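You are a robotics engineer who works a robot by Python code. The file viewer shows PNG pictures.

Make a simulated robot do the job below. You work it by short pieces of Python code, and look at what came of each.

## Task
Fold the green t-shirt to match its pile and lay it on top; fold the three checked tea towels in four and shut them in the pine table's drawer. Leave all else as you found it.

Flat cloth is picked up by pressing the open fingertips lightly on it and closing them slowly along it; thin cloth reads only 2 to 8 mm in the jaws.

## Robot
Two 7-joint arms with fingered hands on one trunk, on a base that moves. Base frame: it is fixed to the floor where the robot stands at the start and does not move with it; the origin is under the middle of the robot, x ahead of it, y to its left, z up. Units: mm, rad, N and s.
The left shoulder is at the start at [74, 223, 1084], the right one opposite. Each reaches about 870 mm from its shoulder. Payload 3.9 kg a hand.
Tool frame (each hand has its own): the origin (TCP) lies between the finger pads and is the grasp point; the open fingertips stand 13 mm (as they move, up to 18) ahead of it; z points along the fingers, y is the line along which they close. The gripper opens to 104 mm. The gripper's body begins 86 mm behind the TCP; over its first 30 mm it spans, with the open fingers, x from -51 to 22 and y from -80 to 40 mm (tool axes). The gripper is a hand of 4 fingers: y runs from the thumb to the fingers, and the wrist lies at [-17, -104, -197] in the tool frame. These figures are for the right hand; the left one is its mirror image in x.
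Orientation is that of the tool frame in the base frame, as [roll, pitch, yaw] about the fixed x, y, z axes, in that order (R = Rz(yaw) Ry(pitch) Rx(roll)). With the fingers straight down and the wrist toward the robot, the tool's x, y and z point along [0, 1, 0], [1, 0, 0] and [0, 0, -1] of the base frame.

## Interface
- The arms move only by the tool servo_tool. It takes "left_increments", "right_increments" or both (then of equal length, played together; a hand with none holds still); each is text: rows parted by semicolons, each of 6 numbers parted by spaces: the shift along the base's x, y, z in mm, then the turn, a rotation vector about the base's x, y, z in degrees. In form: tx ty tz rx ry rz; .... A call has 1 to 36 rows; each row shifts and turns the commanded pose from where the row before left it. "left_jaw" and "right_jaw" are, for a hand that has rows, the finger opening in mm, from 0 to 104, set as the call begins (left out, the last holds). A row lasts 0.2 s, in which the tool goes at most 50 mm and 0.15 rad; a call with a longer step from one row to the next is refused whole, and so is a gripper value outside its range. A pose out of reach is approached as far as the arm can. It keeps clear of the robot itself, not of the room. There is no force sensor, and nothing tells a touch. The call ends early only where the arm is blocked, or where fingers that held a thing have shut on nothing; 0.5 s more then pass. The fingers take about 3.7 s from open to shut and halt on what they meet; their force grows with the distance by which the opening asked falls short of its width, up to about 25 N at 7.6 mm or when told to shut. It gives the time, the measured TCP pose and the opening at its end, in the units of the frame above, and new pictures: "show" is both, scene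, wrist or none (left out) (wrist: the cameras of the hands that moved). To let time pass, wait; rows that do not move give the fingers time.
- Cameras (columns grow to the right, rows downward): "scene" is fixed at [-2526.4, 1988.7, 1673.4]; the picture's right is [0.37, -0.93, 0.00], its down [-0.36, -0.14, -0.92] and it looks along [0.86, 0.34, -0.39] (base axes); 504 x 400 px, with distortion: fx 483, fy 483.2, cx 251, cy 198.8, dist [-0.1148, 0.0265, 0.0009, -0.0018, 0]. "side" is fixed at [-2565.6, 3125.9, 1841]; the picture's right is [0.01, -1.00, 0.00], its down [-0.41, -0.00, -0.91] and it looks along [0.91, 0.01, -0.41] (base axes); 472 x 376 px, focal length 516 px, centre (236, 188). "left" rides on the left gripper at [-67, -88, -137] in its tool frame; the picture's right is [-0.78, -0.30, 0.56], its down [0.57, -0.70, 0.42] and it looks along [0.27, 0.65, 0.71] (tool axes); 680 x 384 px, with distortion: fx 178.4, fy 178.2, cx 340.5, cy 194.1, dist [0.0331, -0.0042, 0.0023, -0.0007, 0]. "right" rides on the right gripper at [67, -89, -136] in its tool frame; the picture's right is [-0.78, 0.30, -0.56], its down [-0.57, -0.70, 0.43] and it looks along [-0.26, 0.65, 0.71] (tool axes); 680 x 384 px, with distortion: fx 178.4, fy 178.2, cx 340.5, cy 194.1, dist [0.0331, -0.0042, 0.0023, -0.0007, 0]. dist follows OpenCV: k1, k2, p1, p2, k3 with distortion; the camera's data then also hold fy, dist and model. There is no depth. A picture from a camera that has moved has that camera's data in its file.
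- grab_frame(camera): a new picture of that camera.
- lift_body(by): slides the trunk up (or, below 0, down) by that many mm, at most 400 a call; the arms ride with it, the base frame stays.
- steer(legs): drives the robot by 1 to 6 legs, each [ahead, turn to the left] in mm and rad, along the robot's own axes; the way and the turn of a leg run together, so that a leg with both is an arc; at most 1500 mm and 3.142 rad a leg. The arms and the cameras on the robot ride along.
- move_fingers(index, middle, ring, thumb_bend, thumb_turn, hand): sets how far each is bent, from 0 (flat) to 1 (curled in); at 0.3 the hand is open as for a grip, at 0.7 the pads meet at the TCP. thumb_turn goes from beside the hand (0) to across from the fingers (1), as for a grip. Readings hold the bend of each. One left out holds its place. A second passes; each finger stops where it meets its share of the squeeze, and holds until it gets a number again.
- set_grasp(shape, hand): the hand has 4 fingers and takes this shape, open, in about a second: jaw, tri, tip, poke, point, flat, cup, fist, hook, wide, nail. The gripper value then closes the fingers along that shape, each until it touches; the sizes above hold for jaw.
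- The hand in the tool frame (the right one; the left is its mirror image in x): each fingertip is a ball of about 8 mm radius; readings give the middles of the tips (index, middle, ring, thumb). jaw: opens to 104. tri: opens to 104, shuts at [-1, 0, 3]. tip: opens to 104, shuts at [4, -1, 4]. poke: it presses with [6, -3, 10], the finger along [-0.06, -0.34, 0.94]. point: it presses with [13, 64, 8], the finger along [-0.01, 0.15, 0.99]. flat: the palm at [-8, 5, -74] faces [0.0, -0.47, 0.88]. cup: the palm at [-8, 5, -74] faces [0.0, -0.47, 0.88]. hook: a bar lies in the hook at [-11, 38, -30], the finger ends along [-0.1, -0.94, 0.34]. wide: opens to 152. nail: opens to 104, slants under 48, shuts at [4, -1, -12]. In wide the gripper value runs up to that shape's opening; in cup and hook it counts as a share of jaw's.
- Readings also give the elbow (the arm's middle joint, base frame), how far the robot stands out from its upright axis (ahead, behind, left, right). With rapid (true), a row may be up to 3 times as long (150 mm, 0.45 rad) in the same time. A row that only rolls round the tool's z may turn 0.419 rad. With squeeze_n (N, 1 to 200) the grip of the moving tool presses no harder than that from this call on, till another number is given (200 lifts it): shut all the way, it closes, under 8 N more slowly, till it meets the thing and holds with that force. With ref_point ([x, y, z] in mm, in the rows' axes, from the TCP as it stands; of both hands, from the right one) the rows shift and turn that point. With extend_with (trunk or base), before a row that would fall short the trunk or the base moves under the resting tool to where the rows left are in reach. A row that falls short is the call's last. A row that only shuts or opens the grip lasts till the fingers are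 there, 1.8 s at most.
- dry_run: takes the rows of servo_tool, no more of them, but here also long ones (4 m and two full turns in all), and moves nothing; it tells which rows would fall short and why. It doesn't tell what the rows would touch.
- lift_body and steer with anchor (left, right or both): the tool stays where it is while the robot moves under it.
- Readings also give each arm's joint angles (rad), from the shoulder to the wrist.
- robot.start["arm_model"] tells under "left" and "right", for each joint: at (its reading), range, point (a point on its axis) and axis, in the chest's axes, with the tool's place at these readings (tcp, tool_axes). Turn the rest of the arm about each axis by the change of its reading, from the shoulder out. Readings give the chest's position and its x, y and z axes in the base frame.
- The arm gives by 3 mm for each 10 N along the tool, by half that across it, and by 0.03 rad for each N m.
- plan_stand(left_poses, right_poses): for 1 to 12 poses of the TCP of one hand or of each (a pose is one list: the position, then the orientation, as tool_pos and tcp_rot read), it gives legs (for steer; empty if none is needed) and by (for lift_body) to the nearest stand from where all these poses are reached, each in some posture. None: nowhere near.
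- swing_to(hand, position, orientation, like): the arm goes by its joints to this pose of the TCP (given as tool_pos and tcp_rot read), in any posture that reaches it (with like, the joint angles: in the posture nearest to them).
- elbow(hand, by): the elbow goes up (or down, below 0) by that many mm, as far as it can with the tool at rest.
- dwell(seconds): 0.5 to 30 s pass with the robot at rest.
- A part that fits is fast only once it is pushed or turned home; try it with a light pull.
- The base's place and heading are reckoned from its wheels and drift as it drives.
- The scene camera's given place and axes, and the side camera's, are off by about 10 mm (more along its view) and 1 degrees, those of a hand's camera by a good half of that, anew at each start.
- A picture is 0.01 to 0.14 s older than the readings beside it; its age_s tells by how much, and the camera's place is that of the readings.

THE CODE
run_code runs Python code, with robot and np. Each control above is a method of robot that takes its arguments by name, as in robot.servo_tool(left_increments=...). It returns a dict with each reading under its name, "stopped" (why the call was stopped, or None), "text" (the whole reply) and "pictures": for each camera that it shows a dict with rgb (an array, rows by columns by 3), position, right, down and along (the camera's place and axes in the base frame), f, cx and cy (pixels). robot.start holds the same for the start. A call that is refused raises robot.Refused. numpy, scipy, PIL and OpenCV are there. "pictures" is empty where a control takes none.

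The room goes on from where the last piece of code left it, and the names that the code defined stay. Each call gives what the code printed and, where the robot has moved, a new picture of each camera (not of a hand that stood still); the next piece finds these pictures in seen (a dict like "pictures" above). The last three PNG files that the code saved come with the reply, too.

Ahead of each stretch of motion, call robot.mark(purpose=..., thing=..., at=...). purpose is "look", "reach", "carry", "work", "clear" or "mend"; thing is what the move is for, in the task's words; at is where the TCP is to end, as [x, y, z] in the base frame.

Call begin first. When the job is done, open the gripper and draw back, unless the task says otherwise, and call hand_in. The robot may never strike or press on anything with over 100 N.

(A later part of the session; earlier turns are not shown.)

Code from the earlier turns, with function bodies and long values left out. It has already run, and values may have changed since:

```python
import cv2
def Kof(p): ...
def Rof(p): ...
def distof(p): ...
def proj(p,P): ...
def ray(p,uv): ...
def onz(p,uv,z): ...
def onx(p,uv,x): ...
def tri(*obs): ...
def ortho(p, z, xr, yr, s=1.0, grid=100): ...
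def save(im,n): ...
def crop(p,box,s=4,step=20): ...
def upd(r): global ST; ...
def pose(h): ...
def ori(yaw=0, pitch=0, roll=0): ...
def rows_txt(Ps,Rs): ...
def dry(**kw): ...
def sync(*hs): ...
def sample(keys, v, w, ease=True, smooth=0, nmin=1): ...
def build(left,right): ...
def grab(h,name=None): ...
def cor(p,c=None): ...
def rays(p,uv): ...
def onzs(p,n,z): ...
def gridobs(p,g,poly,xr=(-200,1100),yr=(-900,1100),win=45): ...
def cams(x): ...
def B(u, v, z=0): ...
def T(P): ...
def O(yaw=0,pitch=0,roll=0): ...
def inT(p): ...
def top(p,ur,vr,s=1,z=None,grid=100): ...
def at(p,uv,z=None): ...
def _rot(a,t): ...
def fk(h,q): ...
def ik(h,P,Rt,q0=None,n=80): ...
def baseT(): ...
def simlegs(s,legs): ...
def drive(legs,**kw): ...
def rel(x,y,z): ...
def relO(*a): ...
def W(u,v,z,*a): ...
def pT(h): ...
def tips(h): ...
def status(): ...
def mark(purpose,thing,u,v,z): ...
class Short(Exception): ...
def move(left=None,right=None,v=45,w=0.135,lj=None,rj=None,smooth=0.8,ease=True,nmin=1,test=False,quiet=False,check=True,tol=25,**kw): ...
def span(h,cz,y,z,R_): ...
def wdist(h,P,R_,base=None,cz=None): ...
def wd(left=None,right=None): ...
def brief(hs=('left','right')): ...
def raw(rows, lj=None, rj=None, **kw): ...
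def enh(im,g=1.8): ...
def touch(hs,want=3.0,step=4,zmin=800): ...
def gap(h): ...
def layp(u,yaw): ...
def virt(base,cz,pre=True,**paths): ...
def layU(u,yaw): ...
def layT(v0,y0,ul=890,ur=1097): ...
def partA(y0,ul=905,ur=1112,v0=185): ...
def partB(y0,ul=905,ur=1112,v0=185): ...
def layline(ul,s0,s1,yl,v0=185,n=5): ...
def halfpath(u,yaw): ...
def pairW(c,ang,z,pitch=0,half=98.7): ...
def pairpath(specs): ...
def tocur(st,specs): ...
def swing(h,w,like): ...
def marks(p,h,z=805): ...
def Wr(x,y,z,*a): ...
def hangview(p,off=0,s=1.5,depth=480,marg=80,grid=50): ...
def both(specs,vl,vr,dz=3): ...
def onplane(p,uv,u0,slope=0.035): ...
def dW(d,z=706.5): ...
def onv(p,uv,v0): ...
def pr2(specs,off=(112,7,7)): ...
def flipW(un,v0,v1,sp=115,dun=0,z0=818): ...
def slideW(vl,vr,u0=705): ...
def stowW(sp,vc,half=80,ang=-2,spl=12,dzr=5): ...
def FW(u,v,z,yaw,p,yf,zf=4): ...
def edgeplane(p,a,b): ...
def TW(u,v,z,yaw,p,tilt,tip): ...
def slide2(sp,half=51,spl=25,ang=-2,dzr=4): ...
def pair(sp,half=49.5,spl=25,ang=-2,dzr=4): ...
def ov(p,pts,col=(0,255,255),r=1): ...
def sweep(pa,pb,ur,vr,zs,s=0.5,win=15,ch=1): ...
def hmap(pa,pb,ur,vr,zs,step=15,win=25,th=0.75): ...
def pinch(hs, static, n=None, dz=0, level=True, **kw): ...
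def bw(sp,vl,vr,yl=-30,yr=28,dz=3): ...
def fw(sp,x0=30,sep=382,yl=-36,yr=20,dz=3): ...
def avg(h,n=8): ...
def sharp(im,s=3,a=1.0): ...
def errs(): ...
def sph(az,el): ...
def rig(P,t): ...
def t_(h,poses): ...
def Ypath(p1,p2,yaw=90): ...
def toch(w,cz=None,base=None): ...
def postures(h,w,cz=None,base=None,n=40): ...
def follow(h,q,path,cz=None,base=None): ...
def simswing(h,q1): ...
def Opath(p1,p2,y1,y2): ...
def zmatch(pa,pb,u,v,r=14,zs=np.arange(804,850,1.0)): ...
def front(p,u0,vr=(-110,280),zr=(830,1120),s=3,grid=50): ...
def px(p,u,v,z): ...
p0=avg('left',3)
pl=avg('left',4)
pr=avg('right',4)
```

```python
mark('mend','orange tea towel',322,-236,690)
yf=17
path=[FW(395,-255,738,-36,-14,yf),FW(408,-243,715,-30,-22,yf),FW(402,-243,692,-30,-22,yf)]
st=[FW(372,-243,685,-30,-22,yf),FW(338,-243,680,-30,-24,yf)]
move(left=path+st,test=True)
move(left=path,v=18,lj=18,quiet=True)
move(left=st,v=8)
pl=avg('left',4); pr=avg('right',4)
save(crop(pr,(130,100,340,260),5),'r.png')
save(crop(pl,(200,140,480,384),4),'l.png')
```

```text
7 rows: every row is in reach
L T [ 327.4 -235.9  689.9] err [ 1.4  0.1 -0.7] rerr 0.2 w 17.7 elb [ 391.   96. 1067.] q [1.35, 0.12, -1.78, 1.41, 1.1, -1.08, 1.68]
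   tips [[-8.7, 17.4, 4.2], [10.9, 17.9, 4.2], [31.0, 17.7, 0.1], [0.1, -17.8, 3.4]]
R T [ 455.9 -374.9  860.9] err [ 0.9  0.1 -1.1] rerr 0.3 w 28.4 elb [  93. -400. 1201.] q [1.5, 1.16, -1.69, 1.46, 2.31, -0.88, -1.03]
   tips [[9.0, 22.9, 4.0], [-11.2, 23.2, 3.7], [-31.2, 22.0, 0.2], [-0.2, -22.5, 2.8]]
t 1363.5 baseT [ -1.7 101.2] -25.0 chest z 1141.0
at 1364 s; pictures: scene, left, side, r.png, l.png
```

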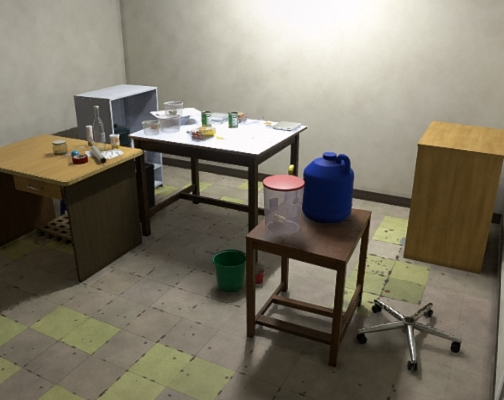

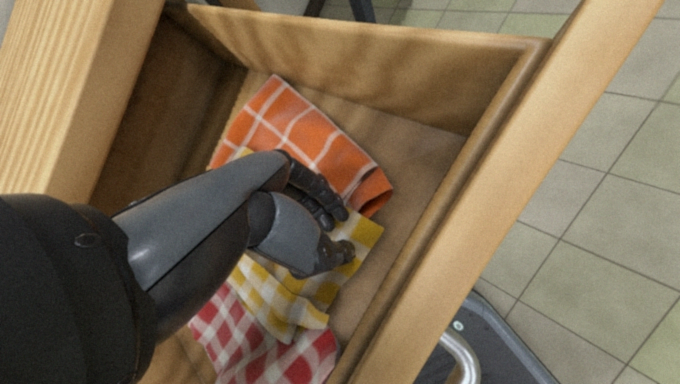

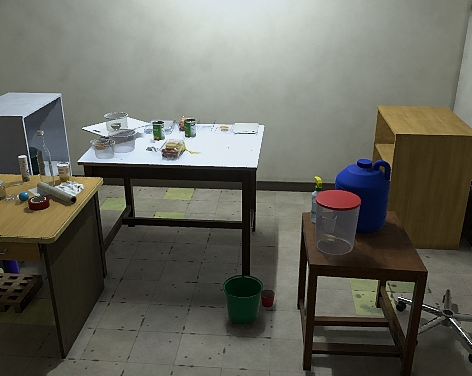

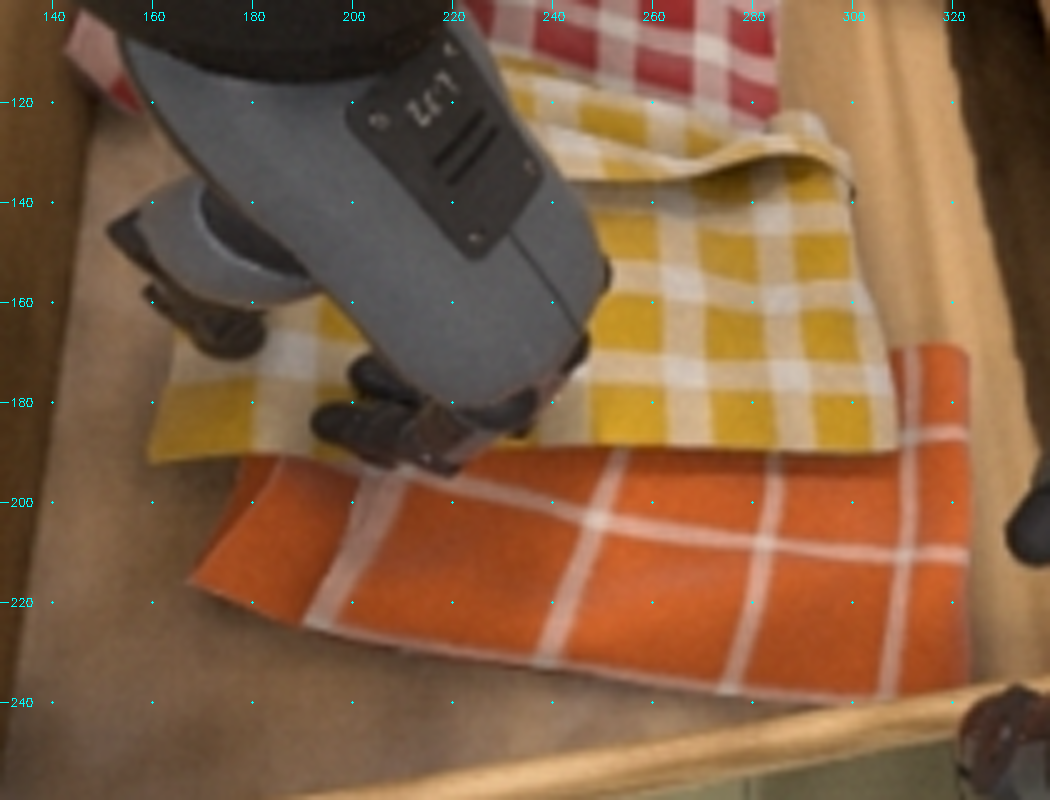

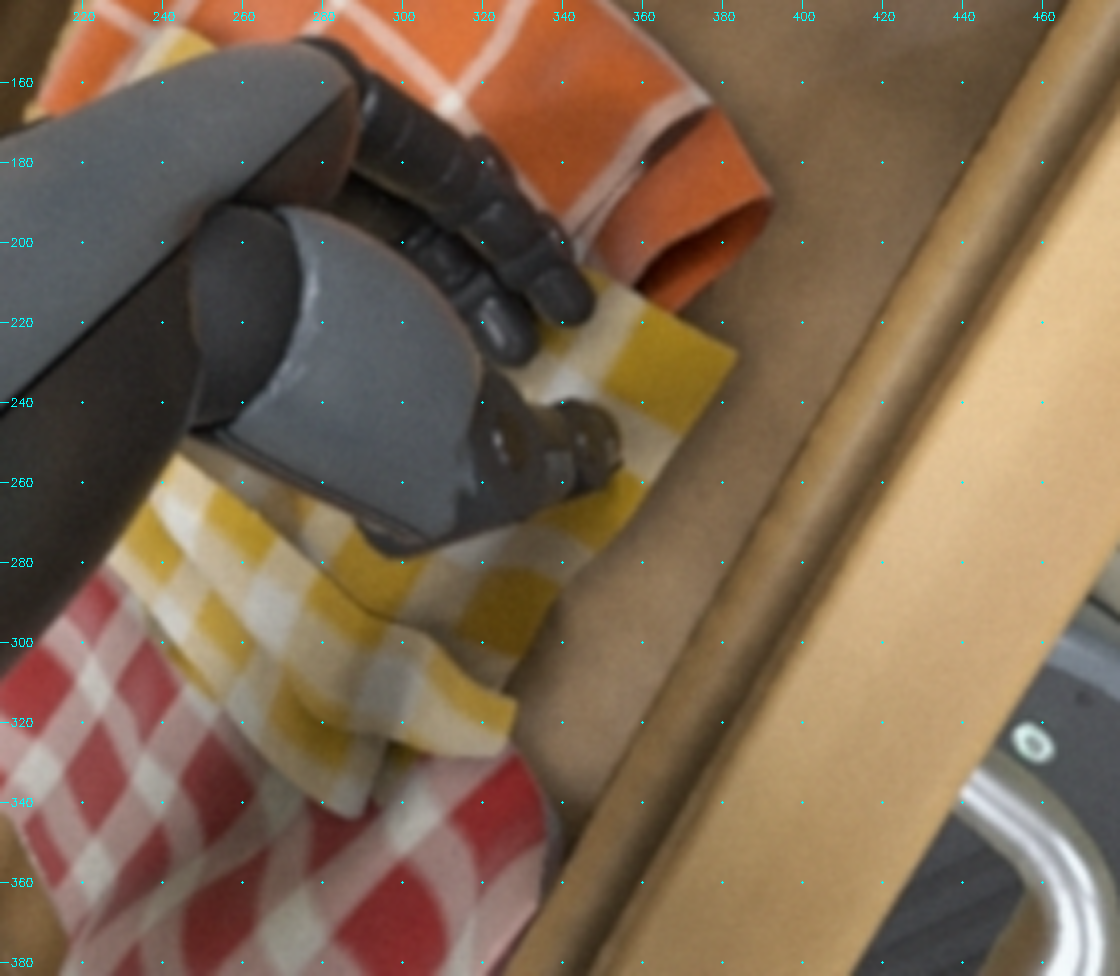

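```python
mark('reach','yellow tea towel',430,-150,790)
move(left=[W(330,-236,715,-30,-22),W(375,-200,770,-30,-10),W(430,-140,800,-30,0)],v=25,lj=30)
pl=avg('left',6); pr=avg('right',8)
save(crop(pl,(280,120,640,384),3.2),'l0.png')
save(top(pr,(250,650),(-400,80),2,z=675,grid=50),'t.png')
save(top(pl,(250,650),(-400,80),2,z=675,grid=50),'l.png')
```

```text
L T [ 430.8 -140.2  799.4] err [ 0.8 -0.2 -0.6] rerr 0.1 w 28.7 elb [ 457.  222. 1151.] q [1.49, 0.68, -1.88, 2.04, 0.58, -1.17, 1.98]
   tips [[-9.2, 23.5, 3.8], [10.6, 22.7, 3.8], [30.8, 23.0, 0.6], [-0.6, -24.0, 3.0]]
R T [ 455.9 -375.1  860.8] err [ 0.9 -0.1 -1.2] rerr 0.3 w 28.4 elb [  93. -400. 1200.] q [1.5, 1.16, -1.69, 1.46, 2.31, -0.88, -1.02]
   tips [[9.0, 22.9, 4.0], [-11.2, 23.2, 3.7], [-31.2, 22.0, 0.2], [-0.2, -22.5, 2.8]]
t 1366.0 baseT [ -1.7 101.2] -25.0 chest z 1139.6
at 1366 s; pictures: scene, left, side, l0.png, t.png, l.png
```

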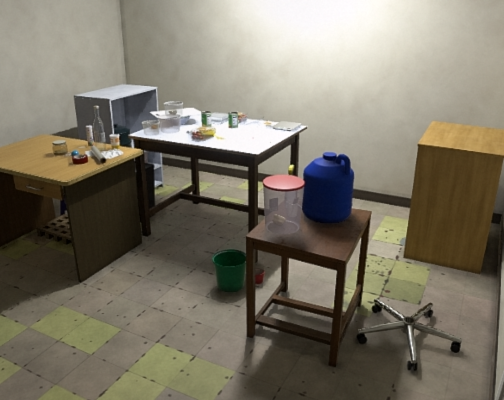

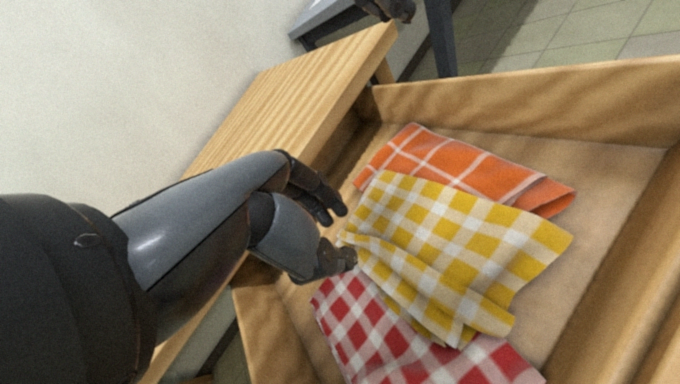

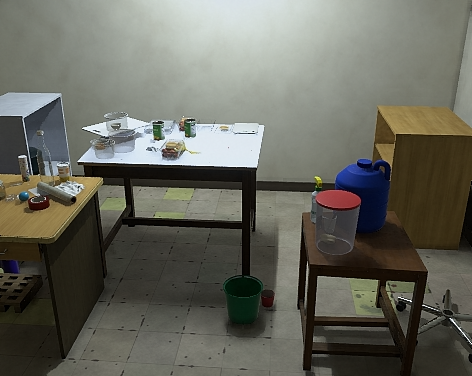

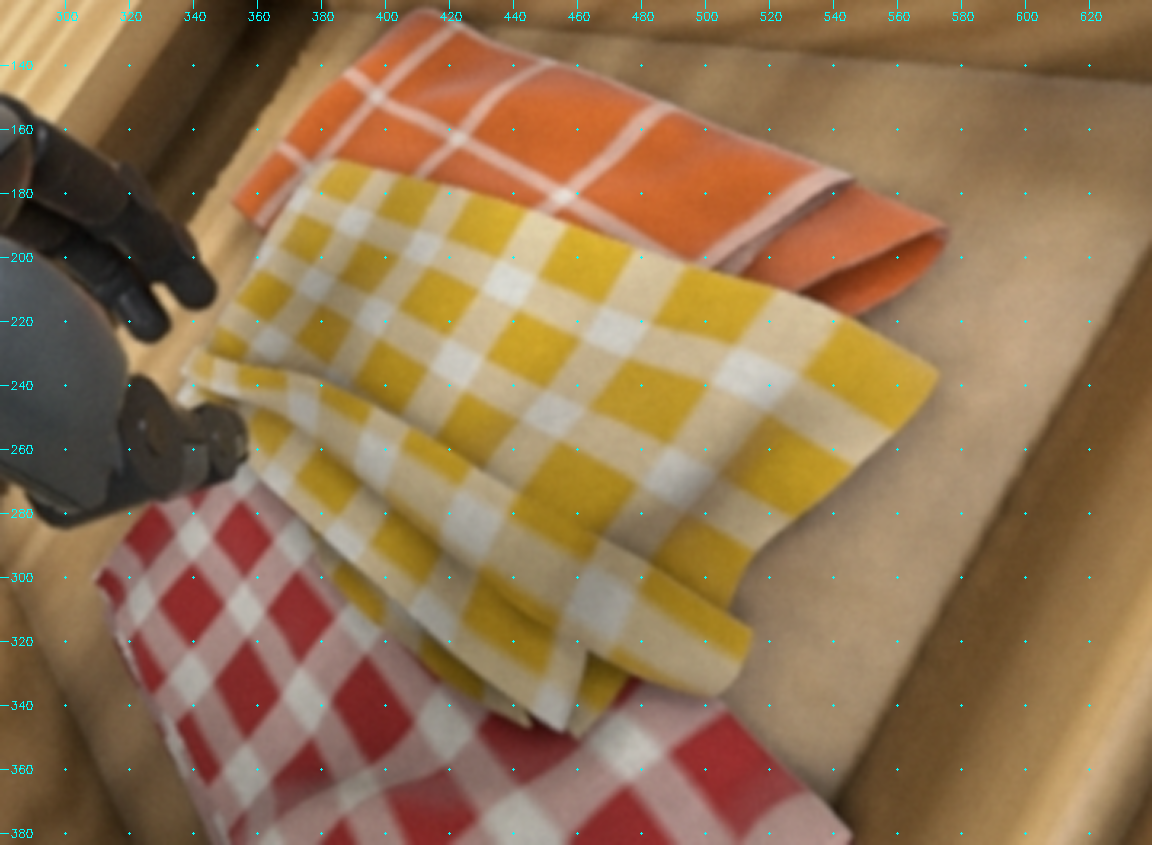

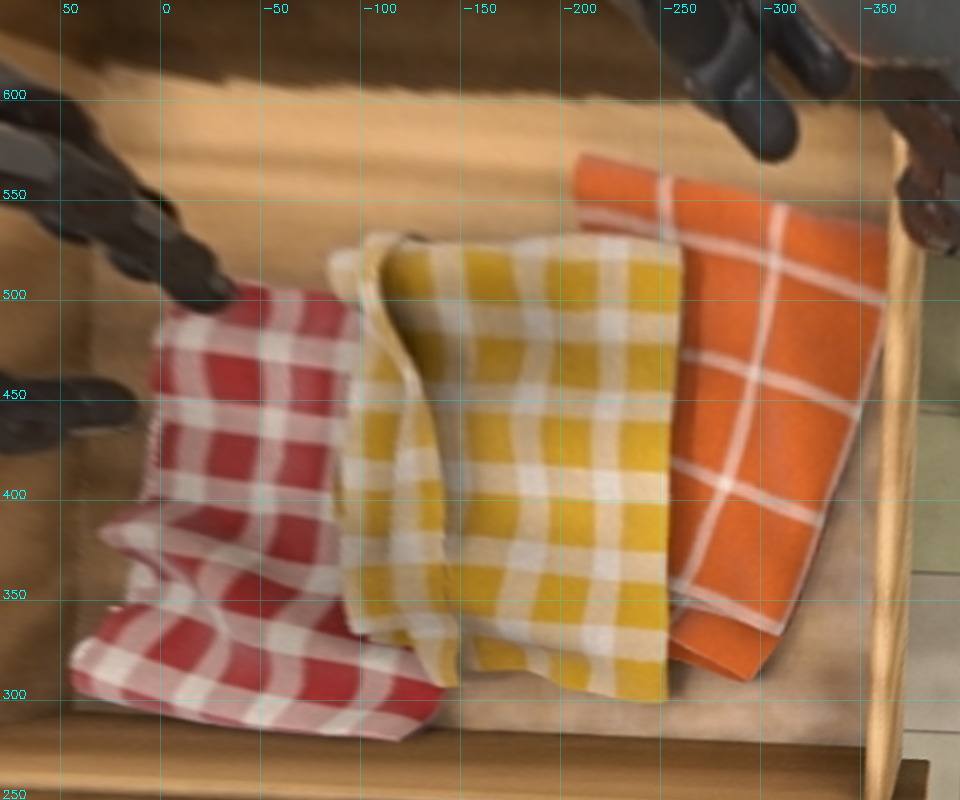

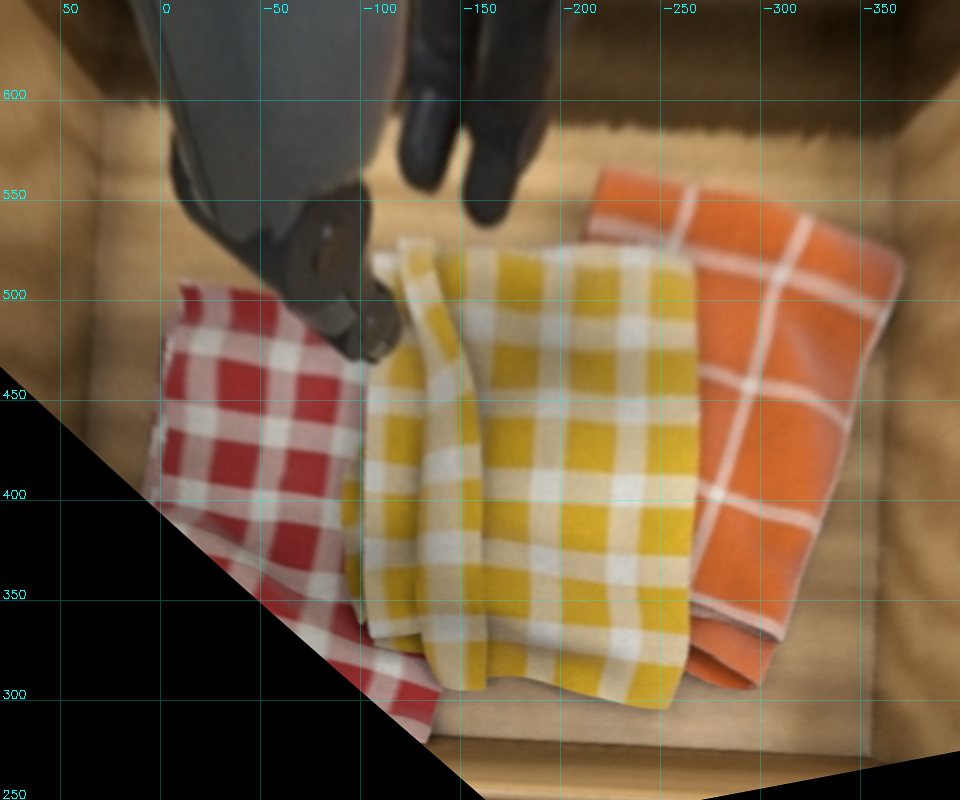

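```python
mark('work','yellow tea towel',385,-50,695)
yf=38
path=[FW(400,-180,745,-65,-12,yf),FW(385,-182,705,-82,-18,yf),FW(385,-176,683,-82,-18,yf)]
st=[FW(385,-150,681.5,-82,-18,yf),FW(385,-100,681,-82,-18,yf),FW(385,-78,684,-82,-18,yf),FW(388,-70,705,-82,-18,yf)]
ok=move(left=path+st,test=True)
if ok:
    move(left=path,v=25,lj=60,quiet=True)
    brief(['left'])
    move(left=st,v=10)
    pl=avg('left',4); pr=avg('right',6)
    save(crop(pr,(130,40,340,260),4.5),'r.png')
    save(top(pr,(250,650),(-400,80),2,z=675,grid=50),'t.png')
```

```text
12 rows: every row is in reach
L cmd z 698.5 err [ 1.4  0.8 -0.5] rot [0.2 0.  0.2] w 60.0 tips [[-10.3, 37.8, 4.0], [11.0, 36.4, 4.3], [33.0, 38.0, 0.0], [-0.2, -38.7, 2.3]] [0.47, 0.47, 0.47, 0.47, 1.0]
L T [384.1 -34.1 719.9] err [ 1.   1.4 -0.6] rerr 0.3 w 61.2 elb [ 458.  256. 1178.] q [1.58, 0.81, -2.19, 2.1, 0.76, -0.54, 1.07]
   tips [[-9.6, 37.9, 4.0], [11.0, 36.4, 4.3], [33.0, 38.0, 0.0], [-0.2, -38.7, 2.3]]
R T [ 455.9 -374.9  860.8] err [ 0.9  0.1 -1.2] rerr 0.3 w 28.4 elb [  92. -400. 1199.] q [1.51, 1.16, -1.69, 1.46, 2.31, -0.88, -1.02]
   tips [[9.0, 22.9, 4.0], [-11.2, 23.2, 3.7], [-31.2, 22.0, 0.2], [-0.2, -22.5, 2.8]]
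t 1371.6 baseT [ -1.7 101.2] -25.0 chest z 1136.3
at 1372 s; pictures: scene, left, side, r.png, t.png
```

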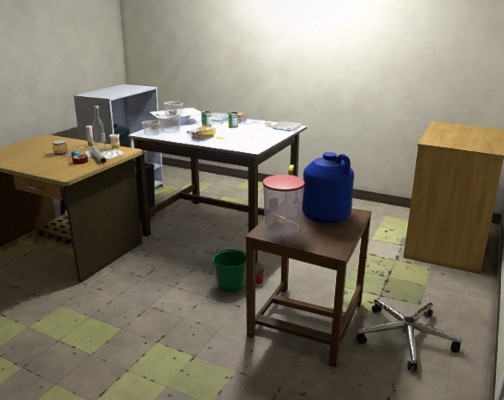

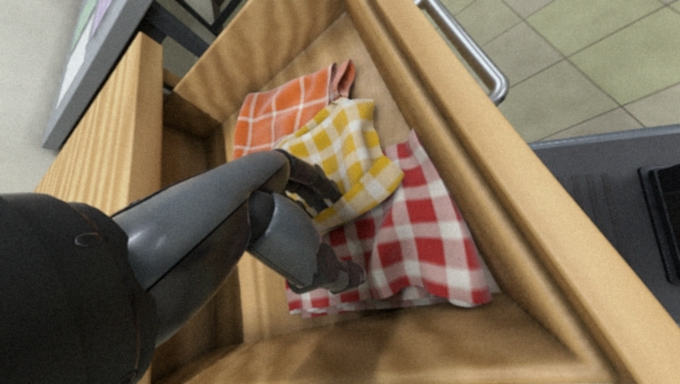

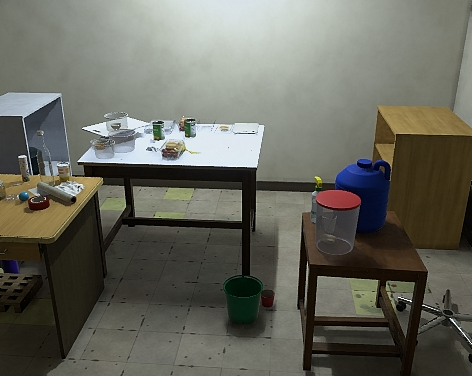

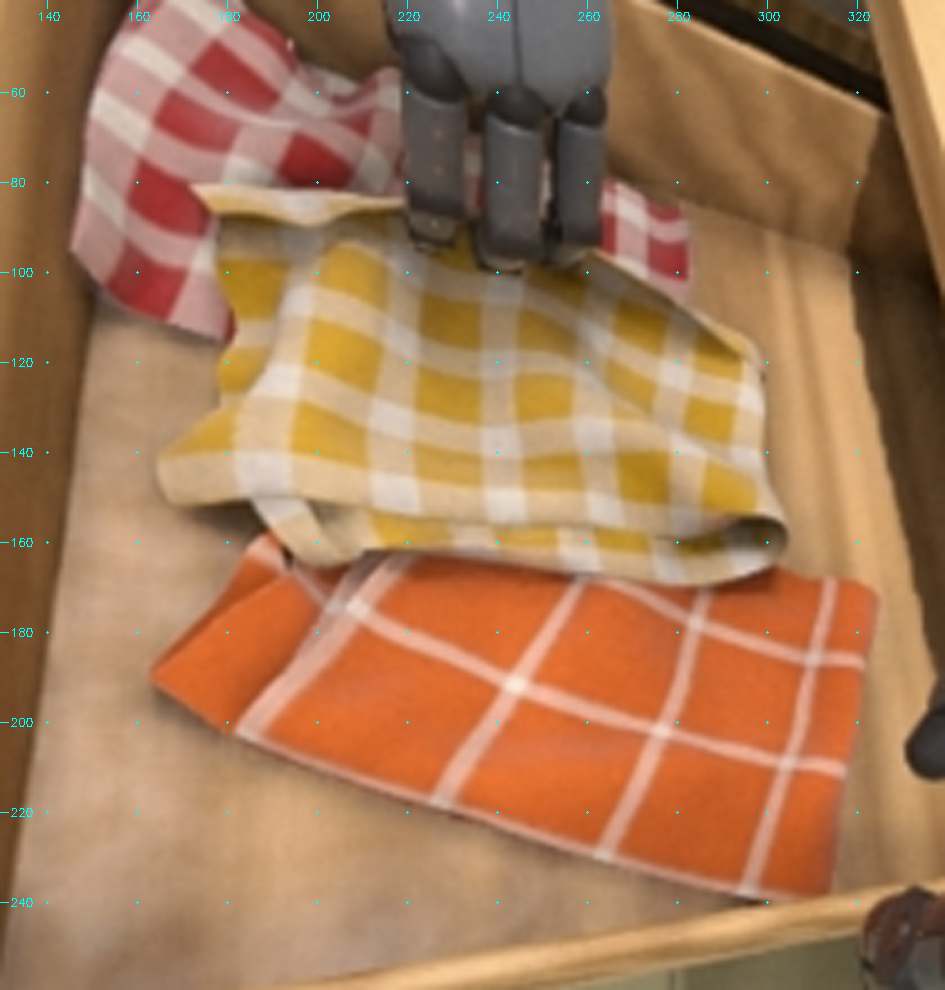

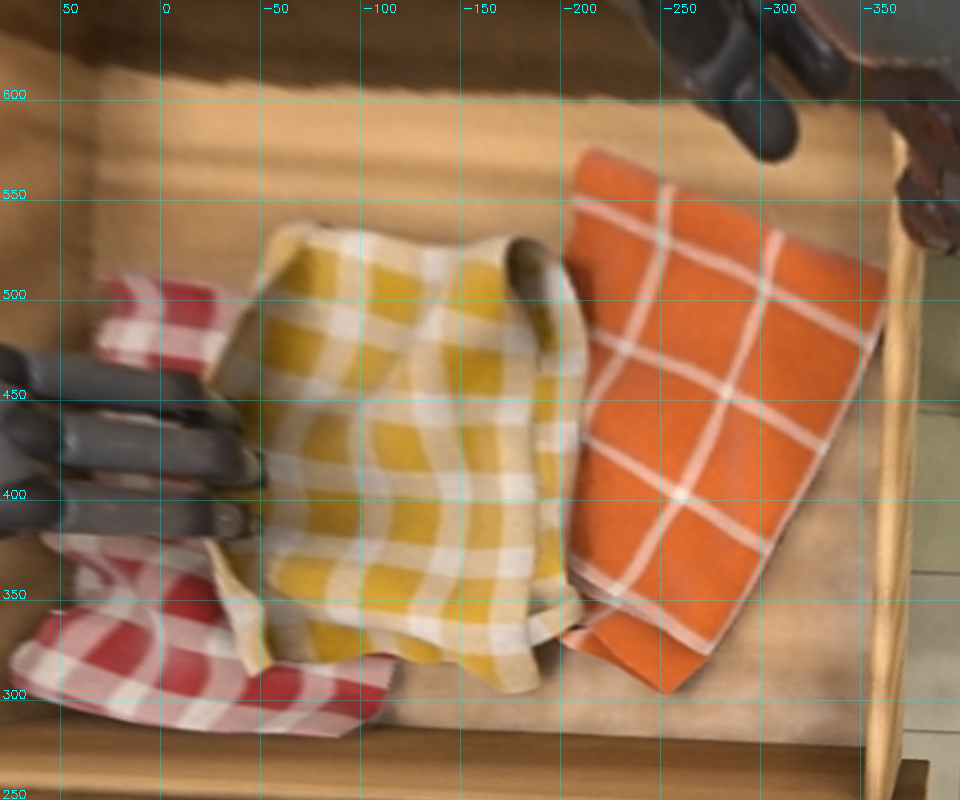

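```python
pl=avg('left',10)
save(crop(pl,(260,50,520,330),4),'l.png')
for k,t in zip('imrt',tips('left')): print(k,np.round(t))
for n,a,b in [('flap near corner',(403,175),(173,81)),('yellow NR',(374,101),(165,145)),('red NL',(492,301),(168,36)),('red NR',(413,130),(146,94)),('orange NR',(352,60),(163,190))]:
    print(n,tri((inT(pl),a),(inT(pr),b)))
save(crop(pr,(130,10,320,180),5.5),'r.png')
```

```text
i [380. -70. 704.]
m [400. -65. 705.]
r [422. -65. 708.]
t [379.   3. 730.]
flap near corner (array([312.9, -65.3, 693.7]), array([2.9, 2.9]))
yellow NR (array([ 300.7, -177. ,  672.9]), array([3.1, 3.1]))
red NL (array([303.6,  51.9, 683.4]), array([4.9, 4.9]))
red NR (array([ 284. , -102.8,  692.8]), array([2.4, 2.4]))
orange NR (array([ 299.8, -253.9,  676.1]), array([3.6, 3.6]))
at 1372 s; pictures: l.png, r.png
```

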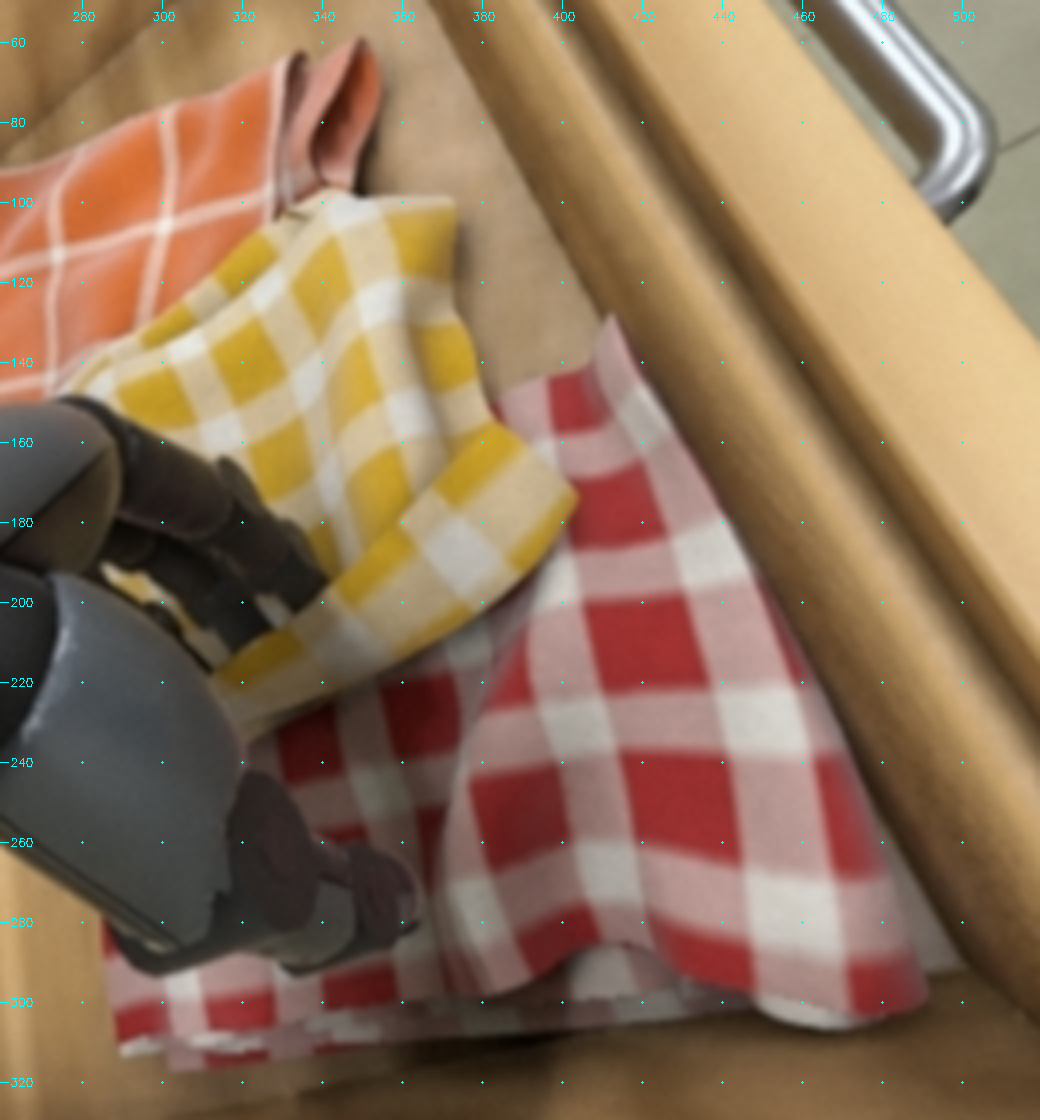

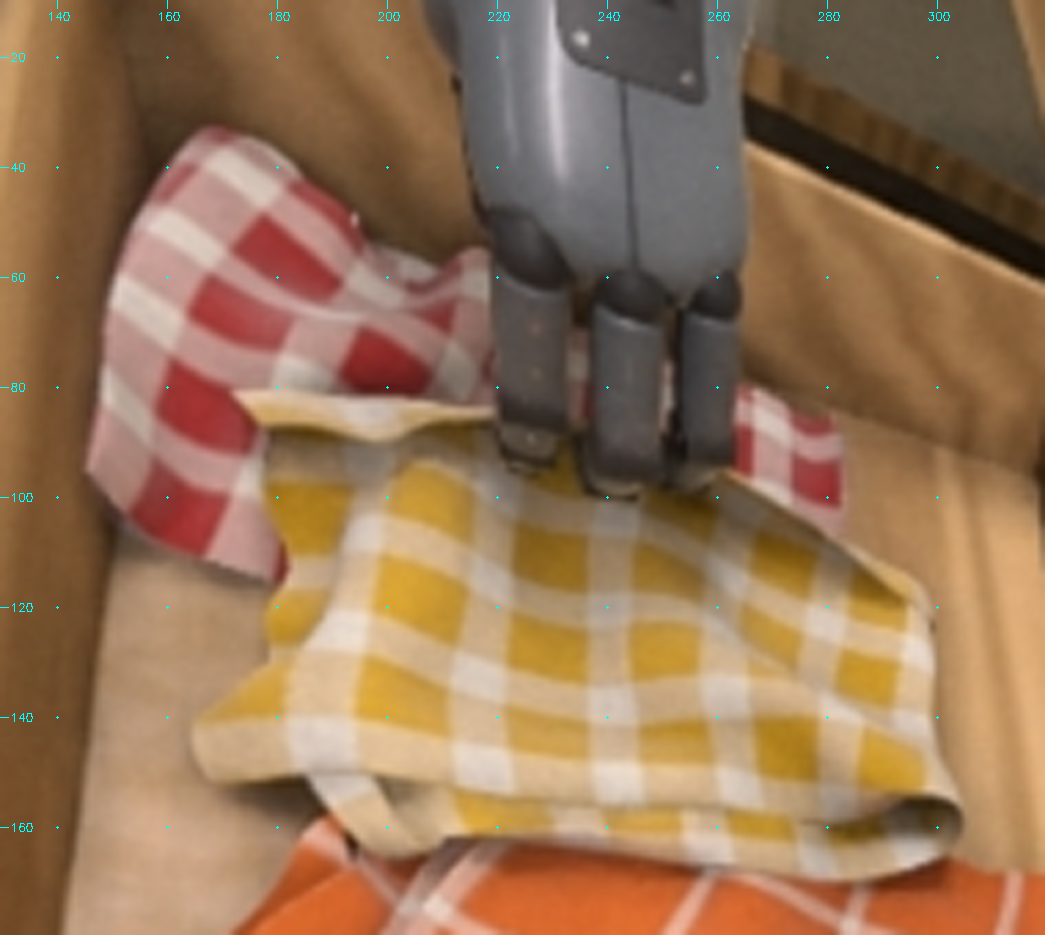

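```python
mark('work','yellow tea towel',385,-15,695)
move(left=[FW(387,-56,704,-82,-18,31),FW(387,-44,698,-82,-18,24),FW(387,-38,686,-82,-18,21)],v=8,lj=26,nmin=7,quiet=True)
brief(['left'])
p0=avg('left',3)
mark('clear','yellow tea towel',440,-60,800)
move(left=[FW(388,-38,715,-82,-18,21),W(410,-30,770,-60,-8),W(440,-50,810,-35,0)],v=22)
pl=avg('left',6); pr=avg('right',8)
save(crop(pl,(260,100,640,384),3),'l0.png')
save(crop(pr,(130,20,340,260),4.2),'r.png')
save(top(pl,(250,650),(-400,80),2,z=675,grid=50),'l.png')
```

```text
L cmd z 696.3 err [ 1.2  0.4 -0.4] rot [ 0.1 -0.1  0.3] w 23.8 tips [[-9.3, 20.5, 5.1], [10.7, 21.4, 4.7], [30.8, 20.6, 0.3], [0.3, -20.9, 3.7]] [0.6, 0.6, 0.6, 0.61, 1.0]
L T [440.8 -49.1 809.4] err [ 0.8  0.9 -0.6] rerr 0.2 w 23.8 elb [ 452.  328. 1157.] q [1.4, 1.04, -1.91, 2.3, 0.4, -1.08, 1.85]
   tips [[-9.3, 20.5, 5.1], [10.7, 21.4, 4.7], [30.8, 20.6, 0.3], [0.3, -20.9, 3.7]]
R T [ 455.8 -375.1  860.8] err [ 0.8 -0.1 -1.2] rerr 0.3 w 28.4 elb [  92. -400. 1199.] q [1.51, 1.16, -1.69, 1.46, 2.31, -0.88, -1.02]
   tips [[9.0, 22.9, 4.0], [-11.2, 23.2, 3.7], [-31.2, 22.0, 0.2], [-0.2, -22.5, 2.8]]
t 1375.7 baseT [ -1.7 101.2] -25.0 chest z 1136.5
at 1376 s; pictures: scene, left, side, l0.png, r.png, l.png
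```

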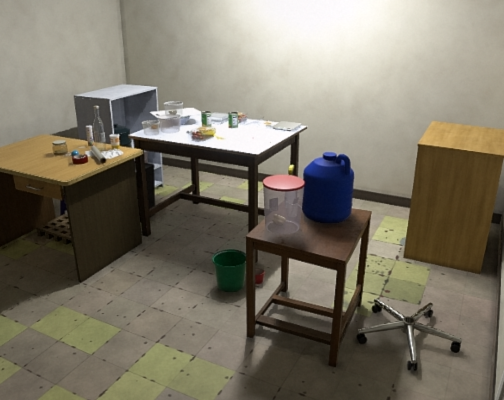

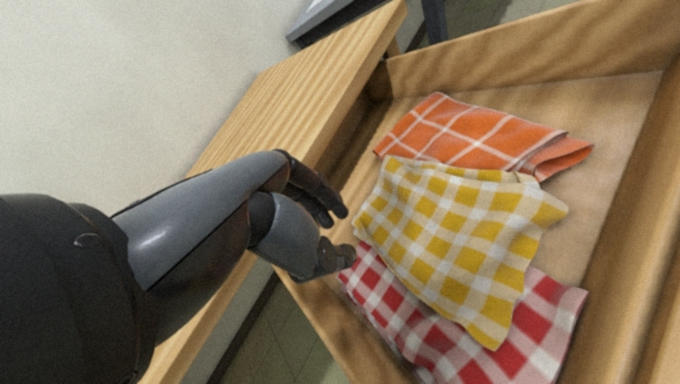

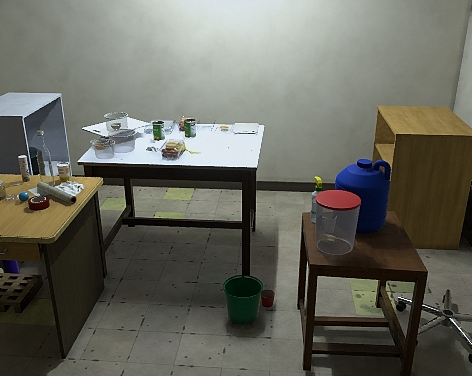

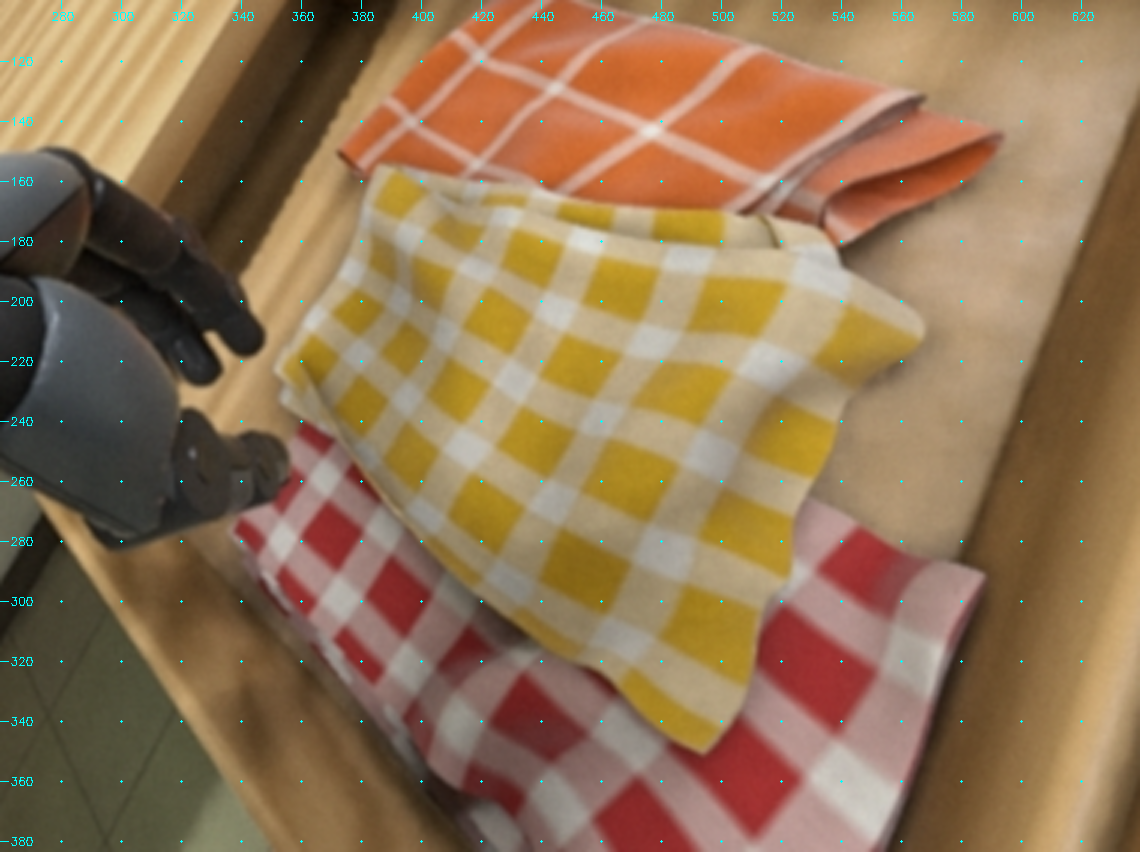

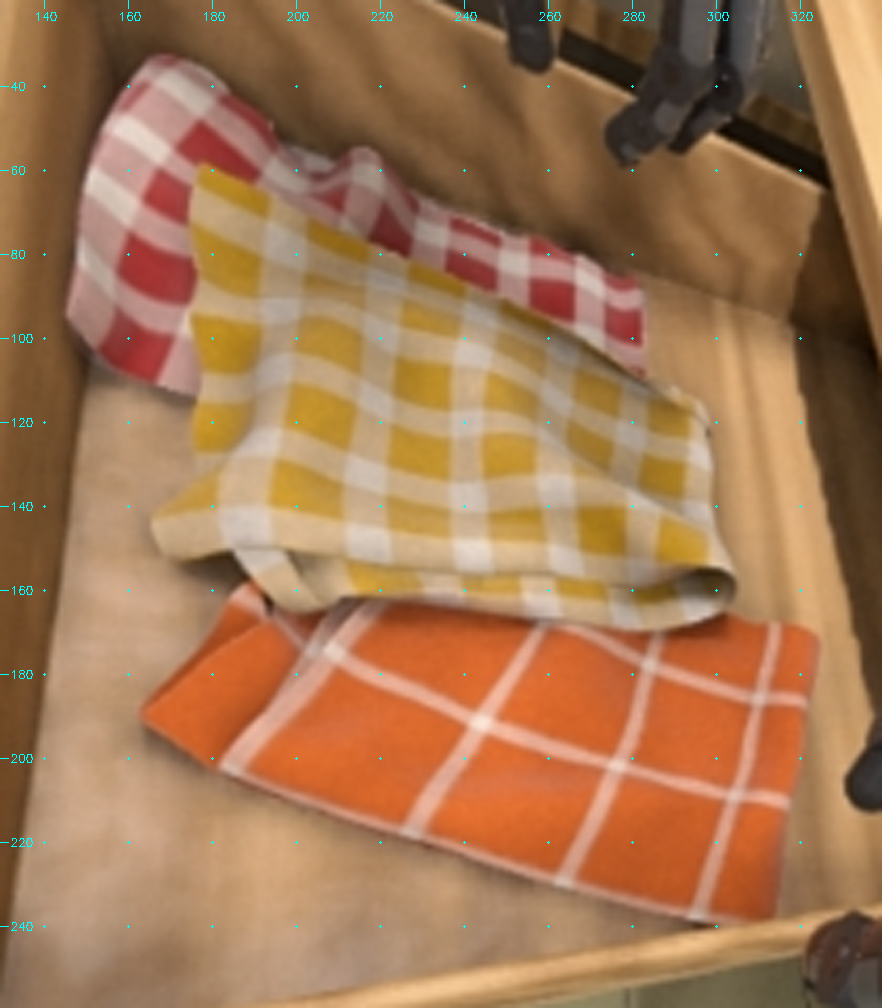

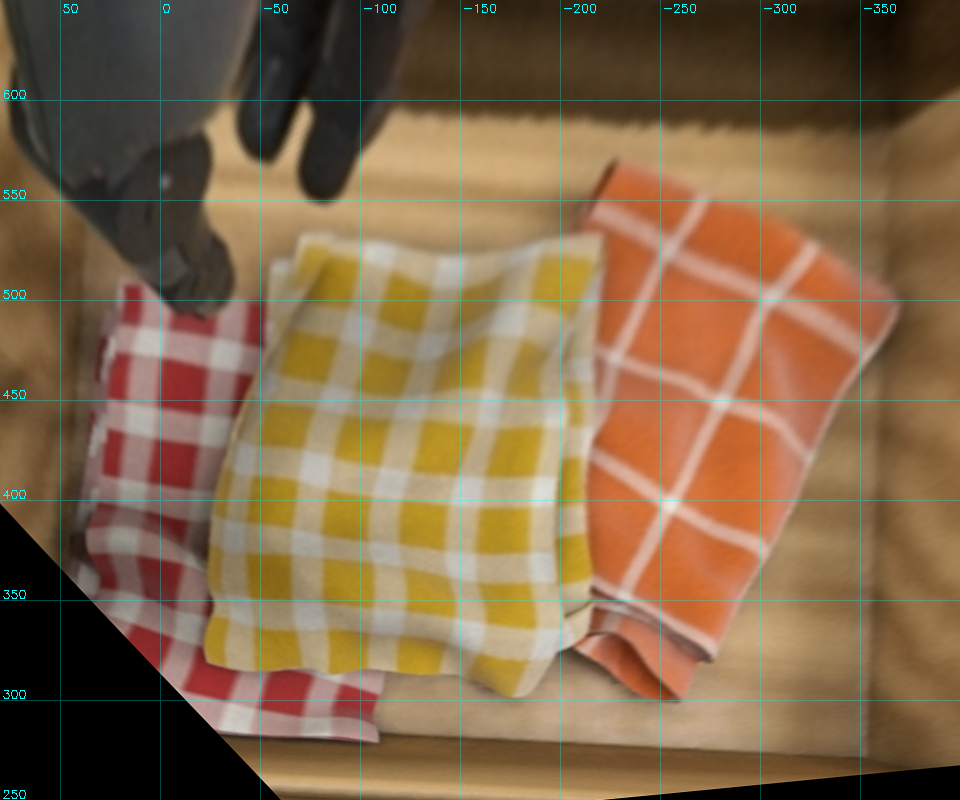

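```python
def hmap(pl,pr,ur,vr,zs=np.arange(655,730,2.),win=25,du=0):
    sc=[]
    for z in zs:
        a=np.asarray(top(pl,ur,vr,1,z=z,grid=None) if False else ortho(inT(pl),z,ur,vr,1,10000)).astype(np.float32)
        b=np.asarray(ortho(inT(pr),z,(ur[0]+du,ur[1]+du),vr,1,10000)).astype(np.float32)
        def f(x):
            x=x[...,2]/(x.sum(-1)+20); x=cv2.GaussianBlur(x,(0,0),1.5); return x-cv2.GaussianBlur(x,(0,0),14)
        a=f(a);b=f(b); g=lambda x: cv2.GaussianBlur(x,(0,0),win/2.5)
        sc.append(g(a*b)/np.sqrt(g(a*a)*g(b*b)+1e-12))
    sc=np.array(sc); return zs[sc.argmax(0)],sc.max(0)
ur=(280,580);vr=(-370,50)
H,Cn=hmap(pl,pr,ur,vr,du=4)
print('     ',' '.join('%4d'%v for v in range(30,-361,-20)))
for u in range(560,289,-20):
    print(u,' ',' '.join(('%4d'%H[ur[1]-u,vr[1]-v] if Cn[ur[1]-u,vr[1]-v]>.7 else '   .') for v in range(30,-361,-20)))
```

```text
30   10  -10  -30  -50  -70  -90 -110 -130 -150 -170 -190 -210 -230 -250 -270 -290 -310 -330 -350
560      .  729  693    .    .    .    .    .  667  665    .    .  685  681  685    .    .    .    .    .
540      .    .    .    .    .    .    .  681  679    .    .    .    .  681    .  687  683    .    .    .
520      .    .    .    .  681  683  685  683  679  679  705    .    .    .  675  673    .    .    .    .
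500      .    .    .    .    .  681  683  681  679  677  705    .    .    .  673  671  675    .  677    .
480      .  679  677  679    .  679  679  679  677    .  705  703    .  673  671  673  675  675  677  675
460      .  681  679    .    .  681  681  681  675    .    .    .    .    .  671  671  673    .    .  671
440    673  675  679    .    .  685  687  689  691    .  697  689    .  677  669  671    .    .    .    .
420    673  673    .    .  683  687  689  691  693  691  691    .    .  671  671  671    .    .    .    .
400      .    .    .    .  683  687  683  679  679  679  685  685    .  671  671  671  671  667    .    .
380      .    .    .    .  683  685  683  679  679  679  683  685  683  673  673  671  675    .    .    .
360      .    .    .    .  711  693  693  693  689  687  689  685    .  675  673    .    .  673    .    .
340      .    .    .    .  689  689  689    .  693  693  693  691    .  677  679    .  671  671    .  675
320      .    .    .    .  691  685  683  677  707    .    .  687    .  673    .    .    .    .    .    .
300      .    .    .  719  683  717  713  675  675  675  679  725    .  669  671    .  667    .    .    .
at 1376 s; pictures: none, as the robot has not moved
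```

```python
mark('work','yellow tea towel',410,-165,686)
move(left=[W(418,-115,750,-15,0),W(410,-135,715,-8,0),W(410,-135,687,-8,0)],v=18,lj=76,nmin=10,quiet=True)
brief(['left'])
move(left=[W(410,-165,686,-8,0)],v=7)
pl=avg('left',4); pr=avg('right',6)
save(crop(pl,(200,60,680,384),2.4),'l0.png')
save(crop(pr,(130,20,340,260),4.2),'r.png')
```

```text
L cmd z 687.0 err [ 1.1  0.5 -0.7] rot [0.1 0.1 0.1] w 78.0 tips [[-10.9, 44.7, 4.1], [11.0, 45.2, 4.2], [34.0, 46.0, 0.5], [0.5, -46.6, 3.2]] [0.41, 0.41, 0.41, 0.4, 0.99]
L T [ 411.5 -164.4  684.7] err [ 1.5  0.6 -1.3] rerr 0.3 w 78.0 elb [ 418.  161. 1038.] q [1.22, 0.33, -1.85, 1.65, 0.56, -1.39, 2.24]
   tips [[-10.9, 44.7, 4.1], [11.0, 45.2, 4.2], [34.0, 46.0, 0.5], [0.5, -46.6, 3.2]]
R T [ 455.8 -375.   860.9] err [ 0.8  0.  -1.1] rerr 0.3 w 28.4 elb [  92. -400. 1198.] q [1.51, 1.17, -1.69, 1.46, 2.31, -0.89, -1.02]
   tips [[9.0, 22.9, 4.0], [-11.2, 23.2, 3.7], [-31.2, 22.0, 0.2], [-0.2, -22.5, 2.8]]
t 1379.6 baseT [ -1.7 101.2] -25.0 chest z 1134.5
at 1380 s; pictures: scene, left, side, l0.png, r.png
```

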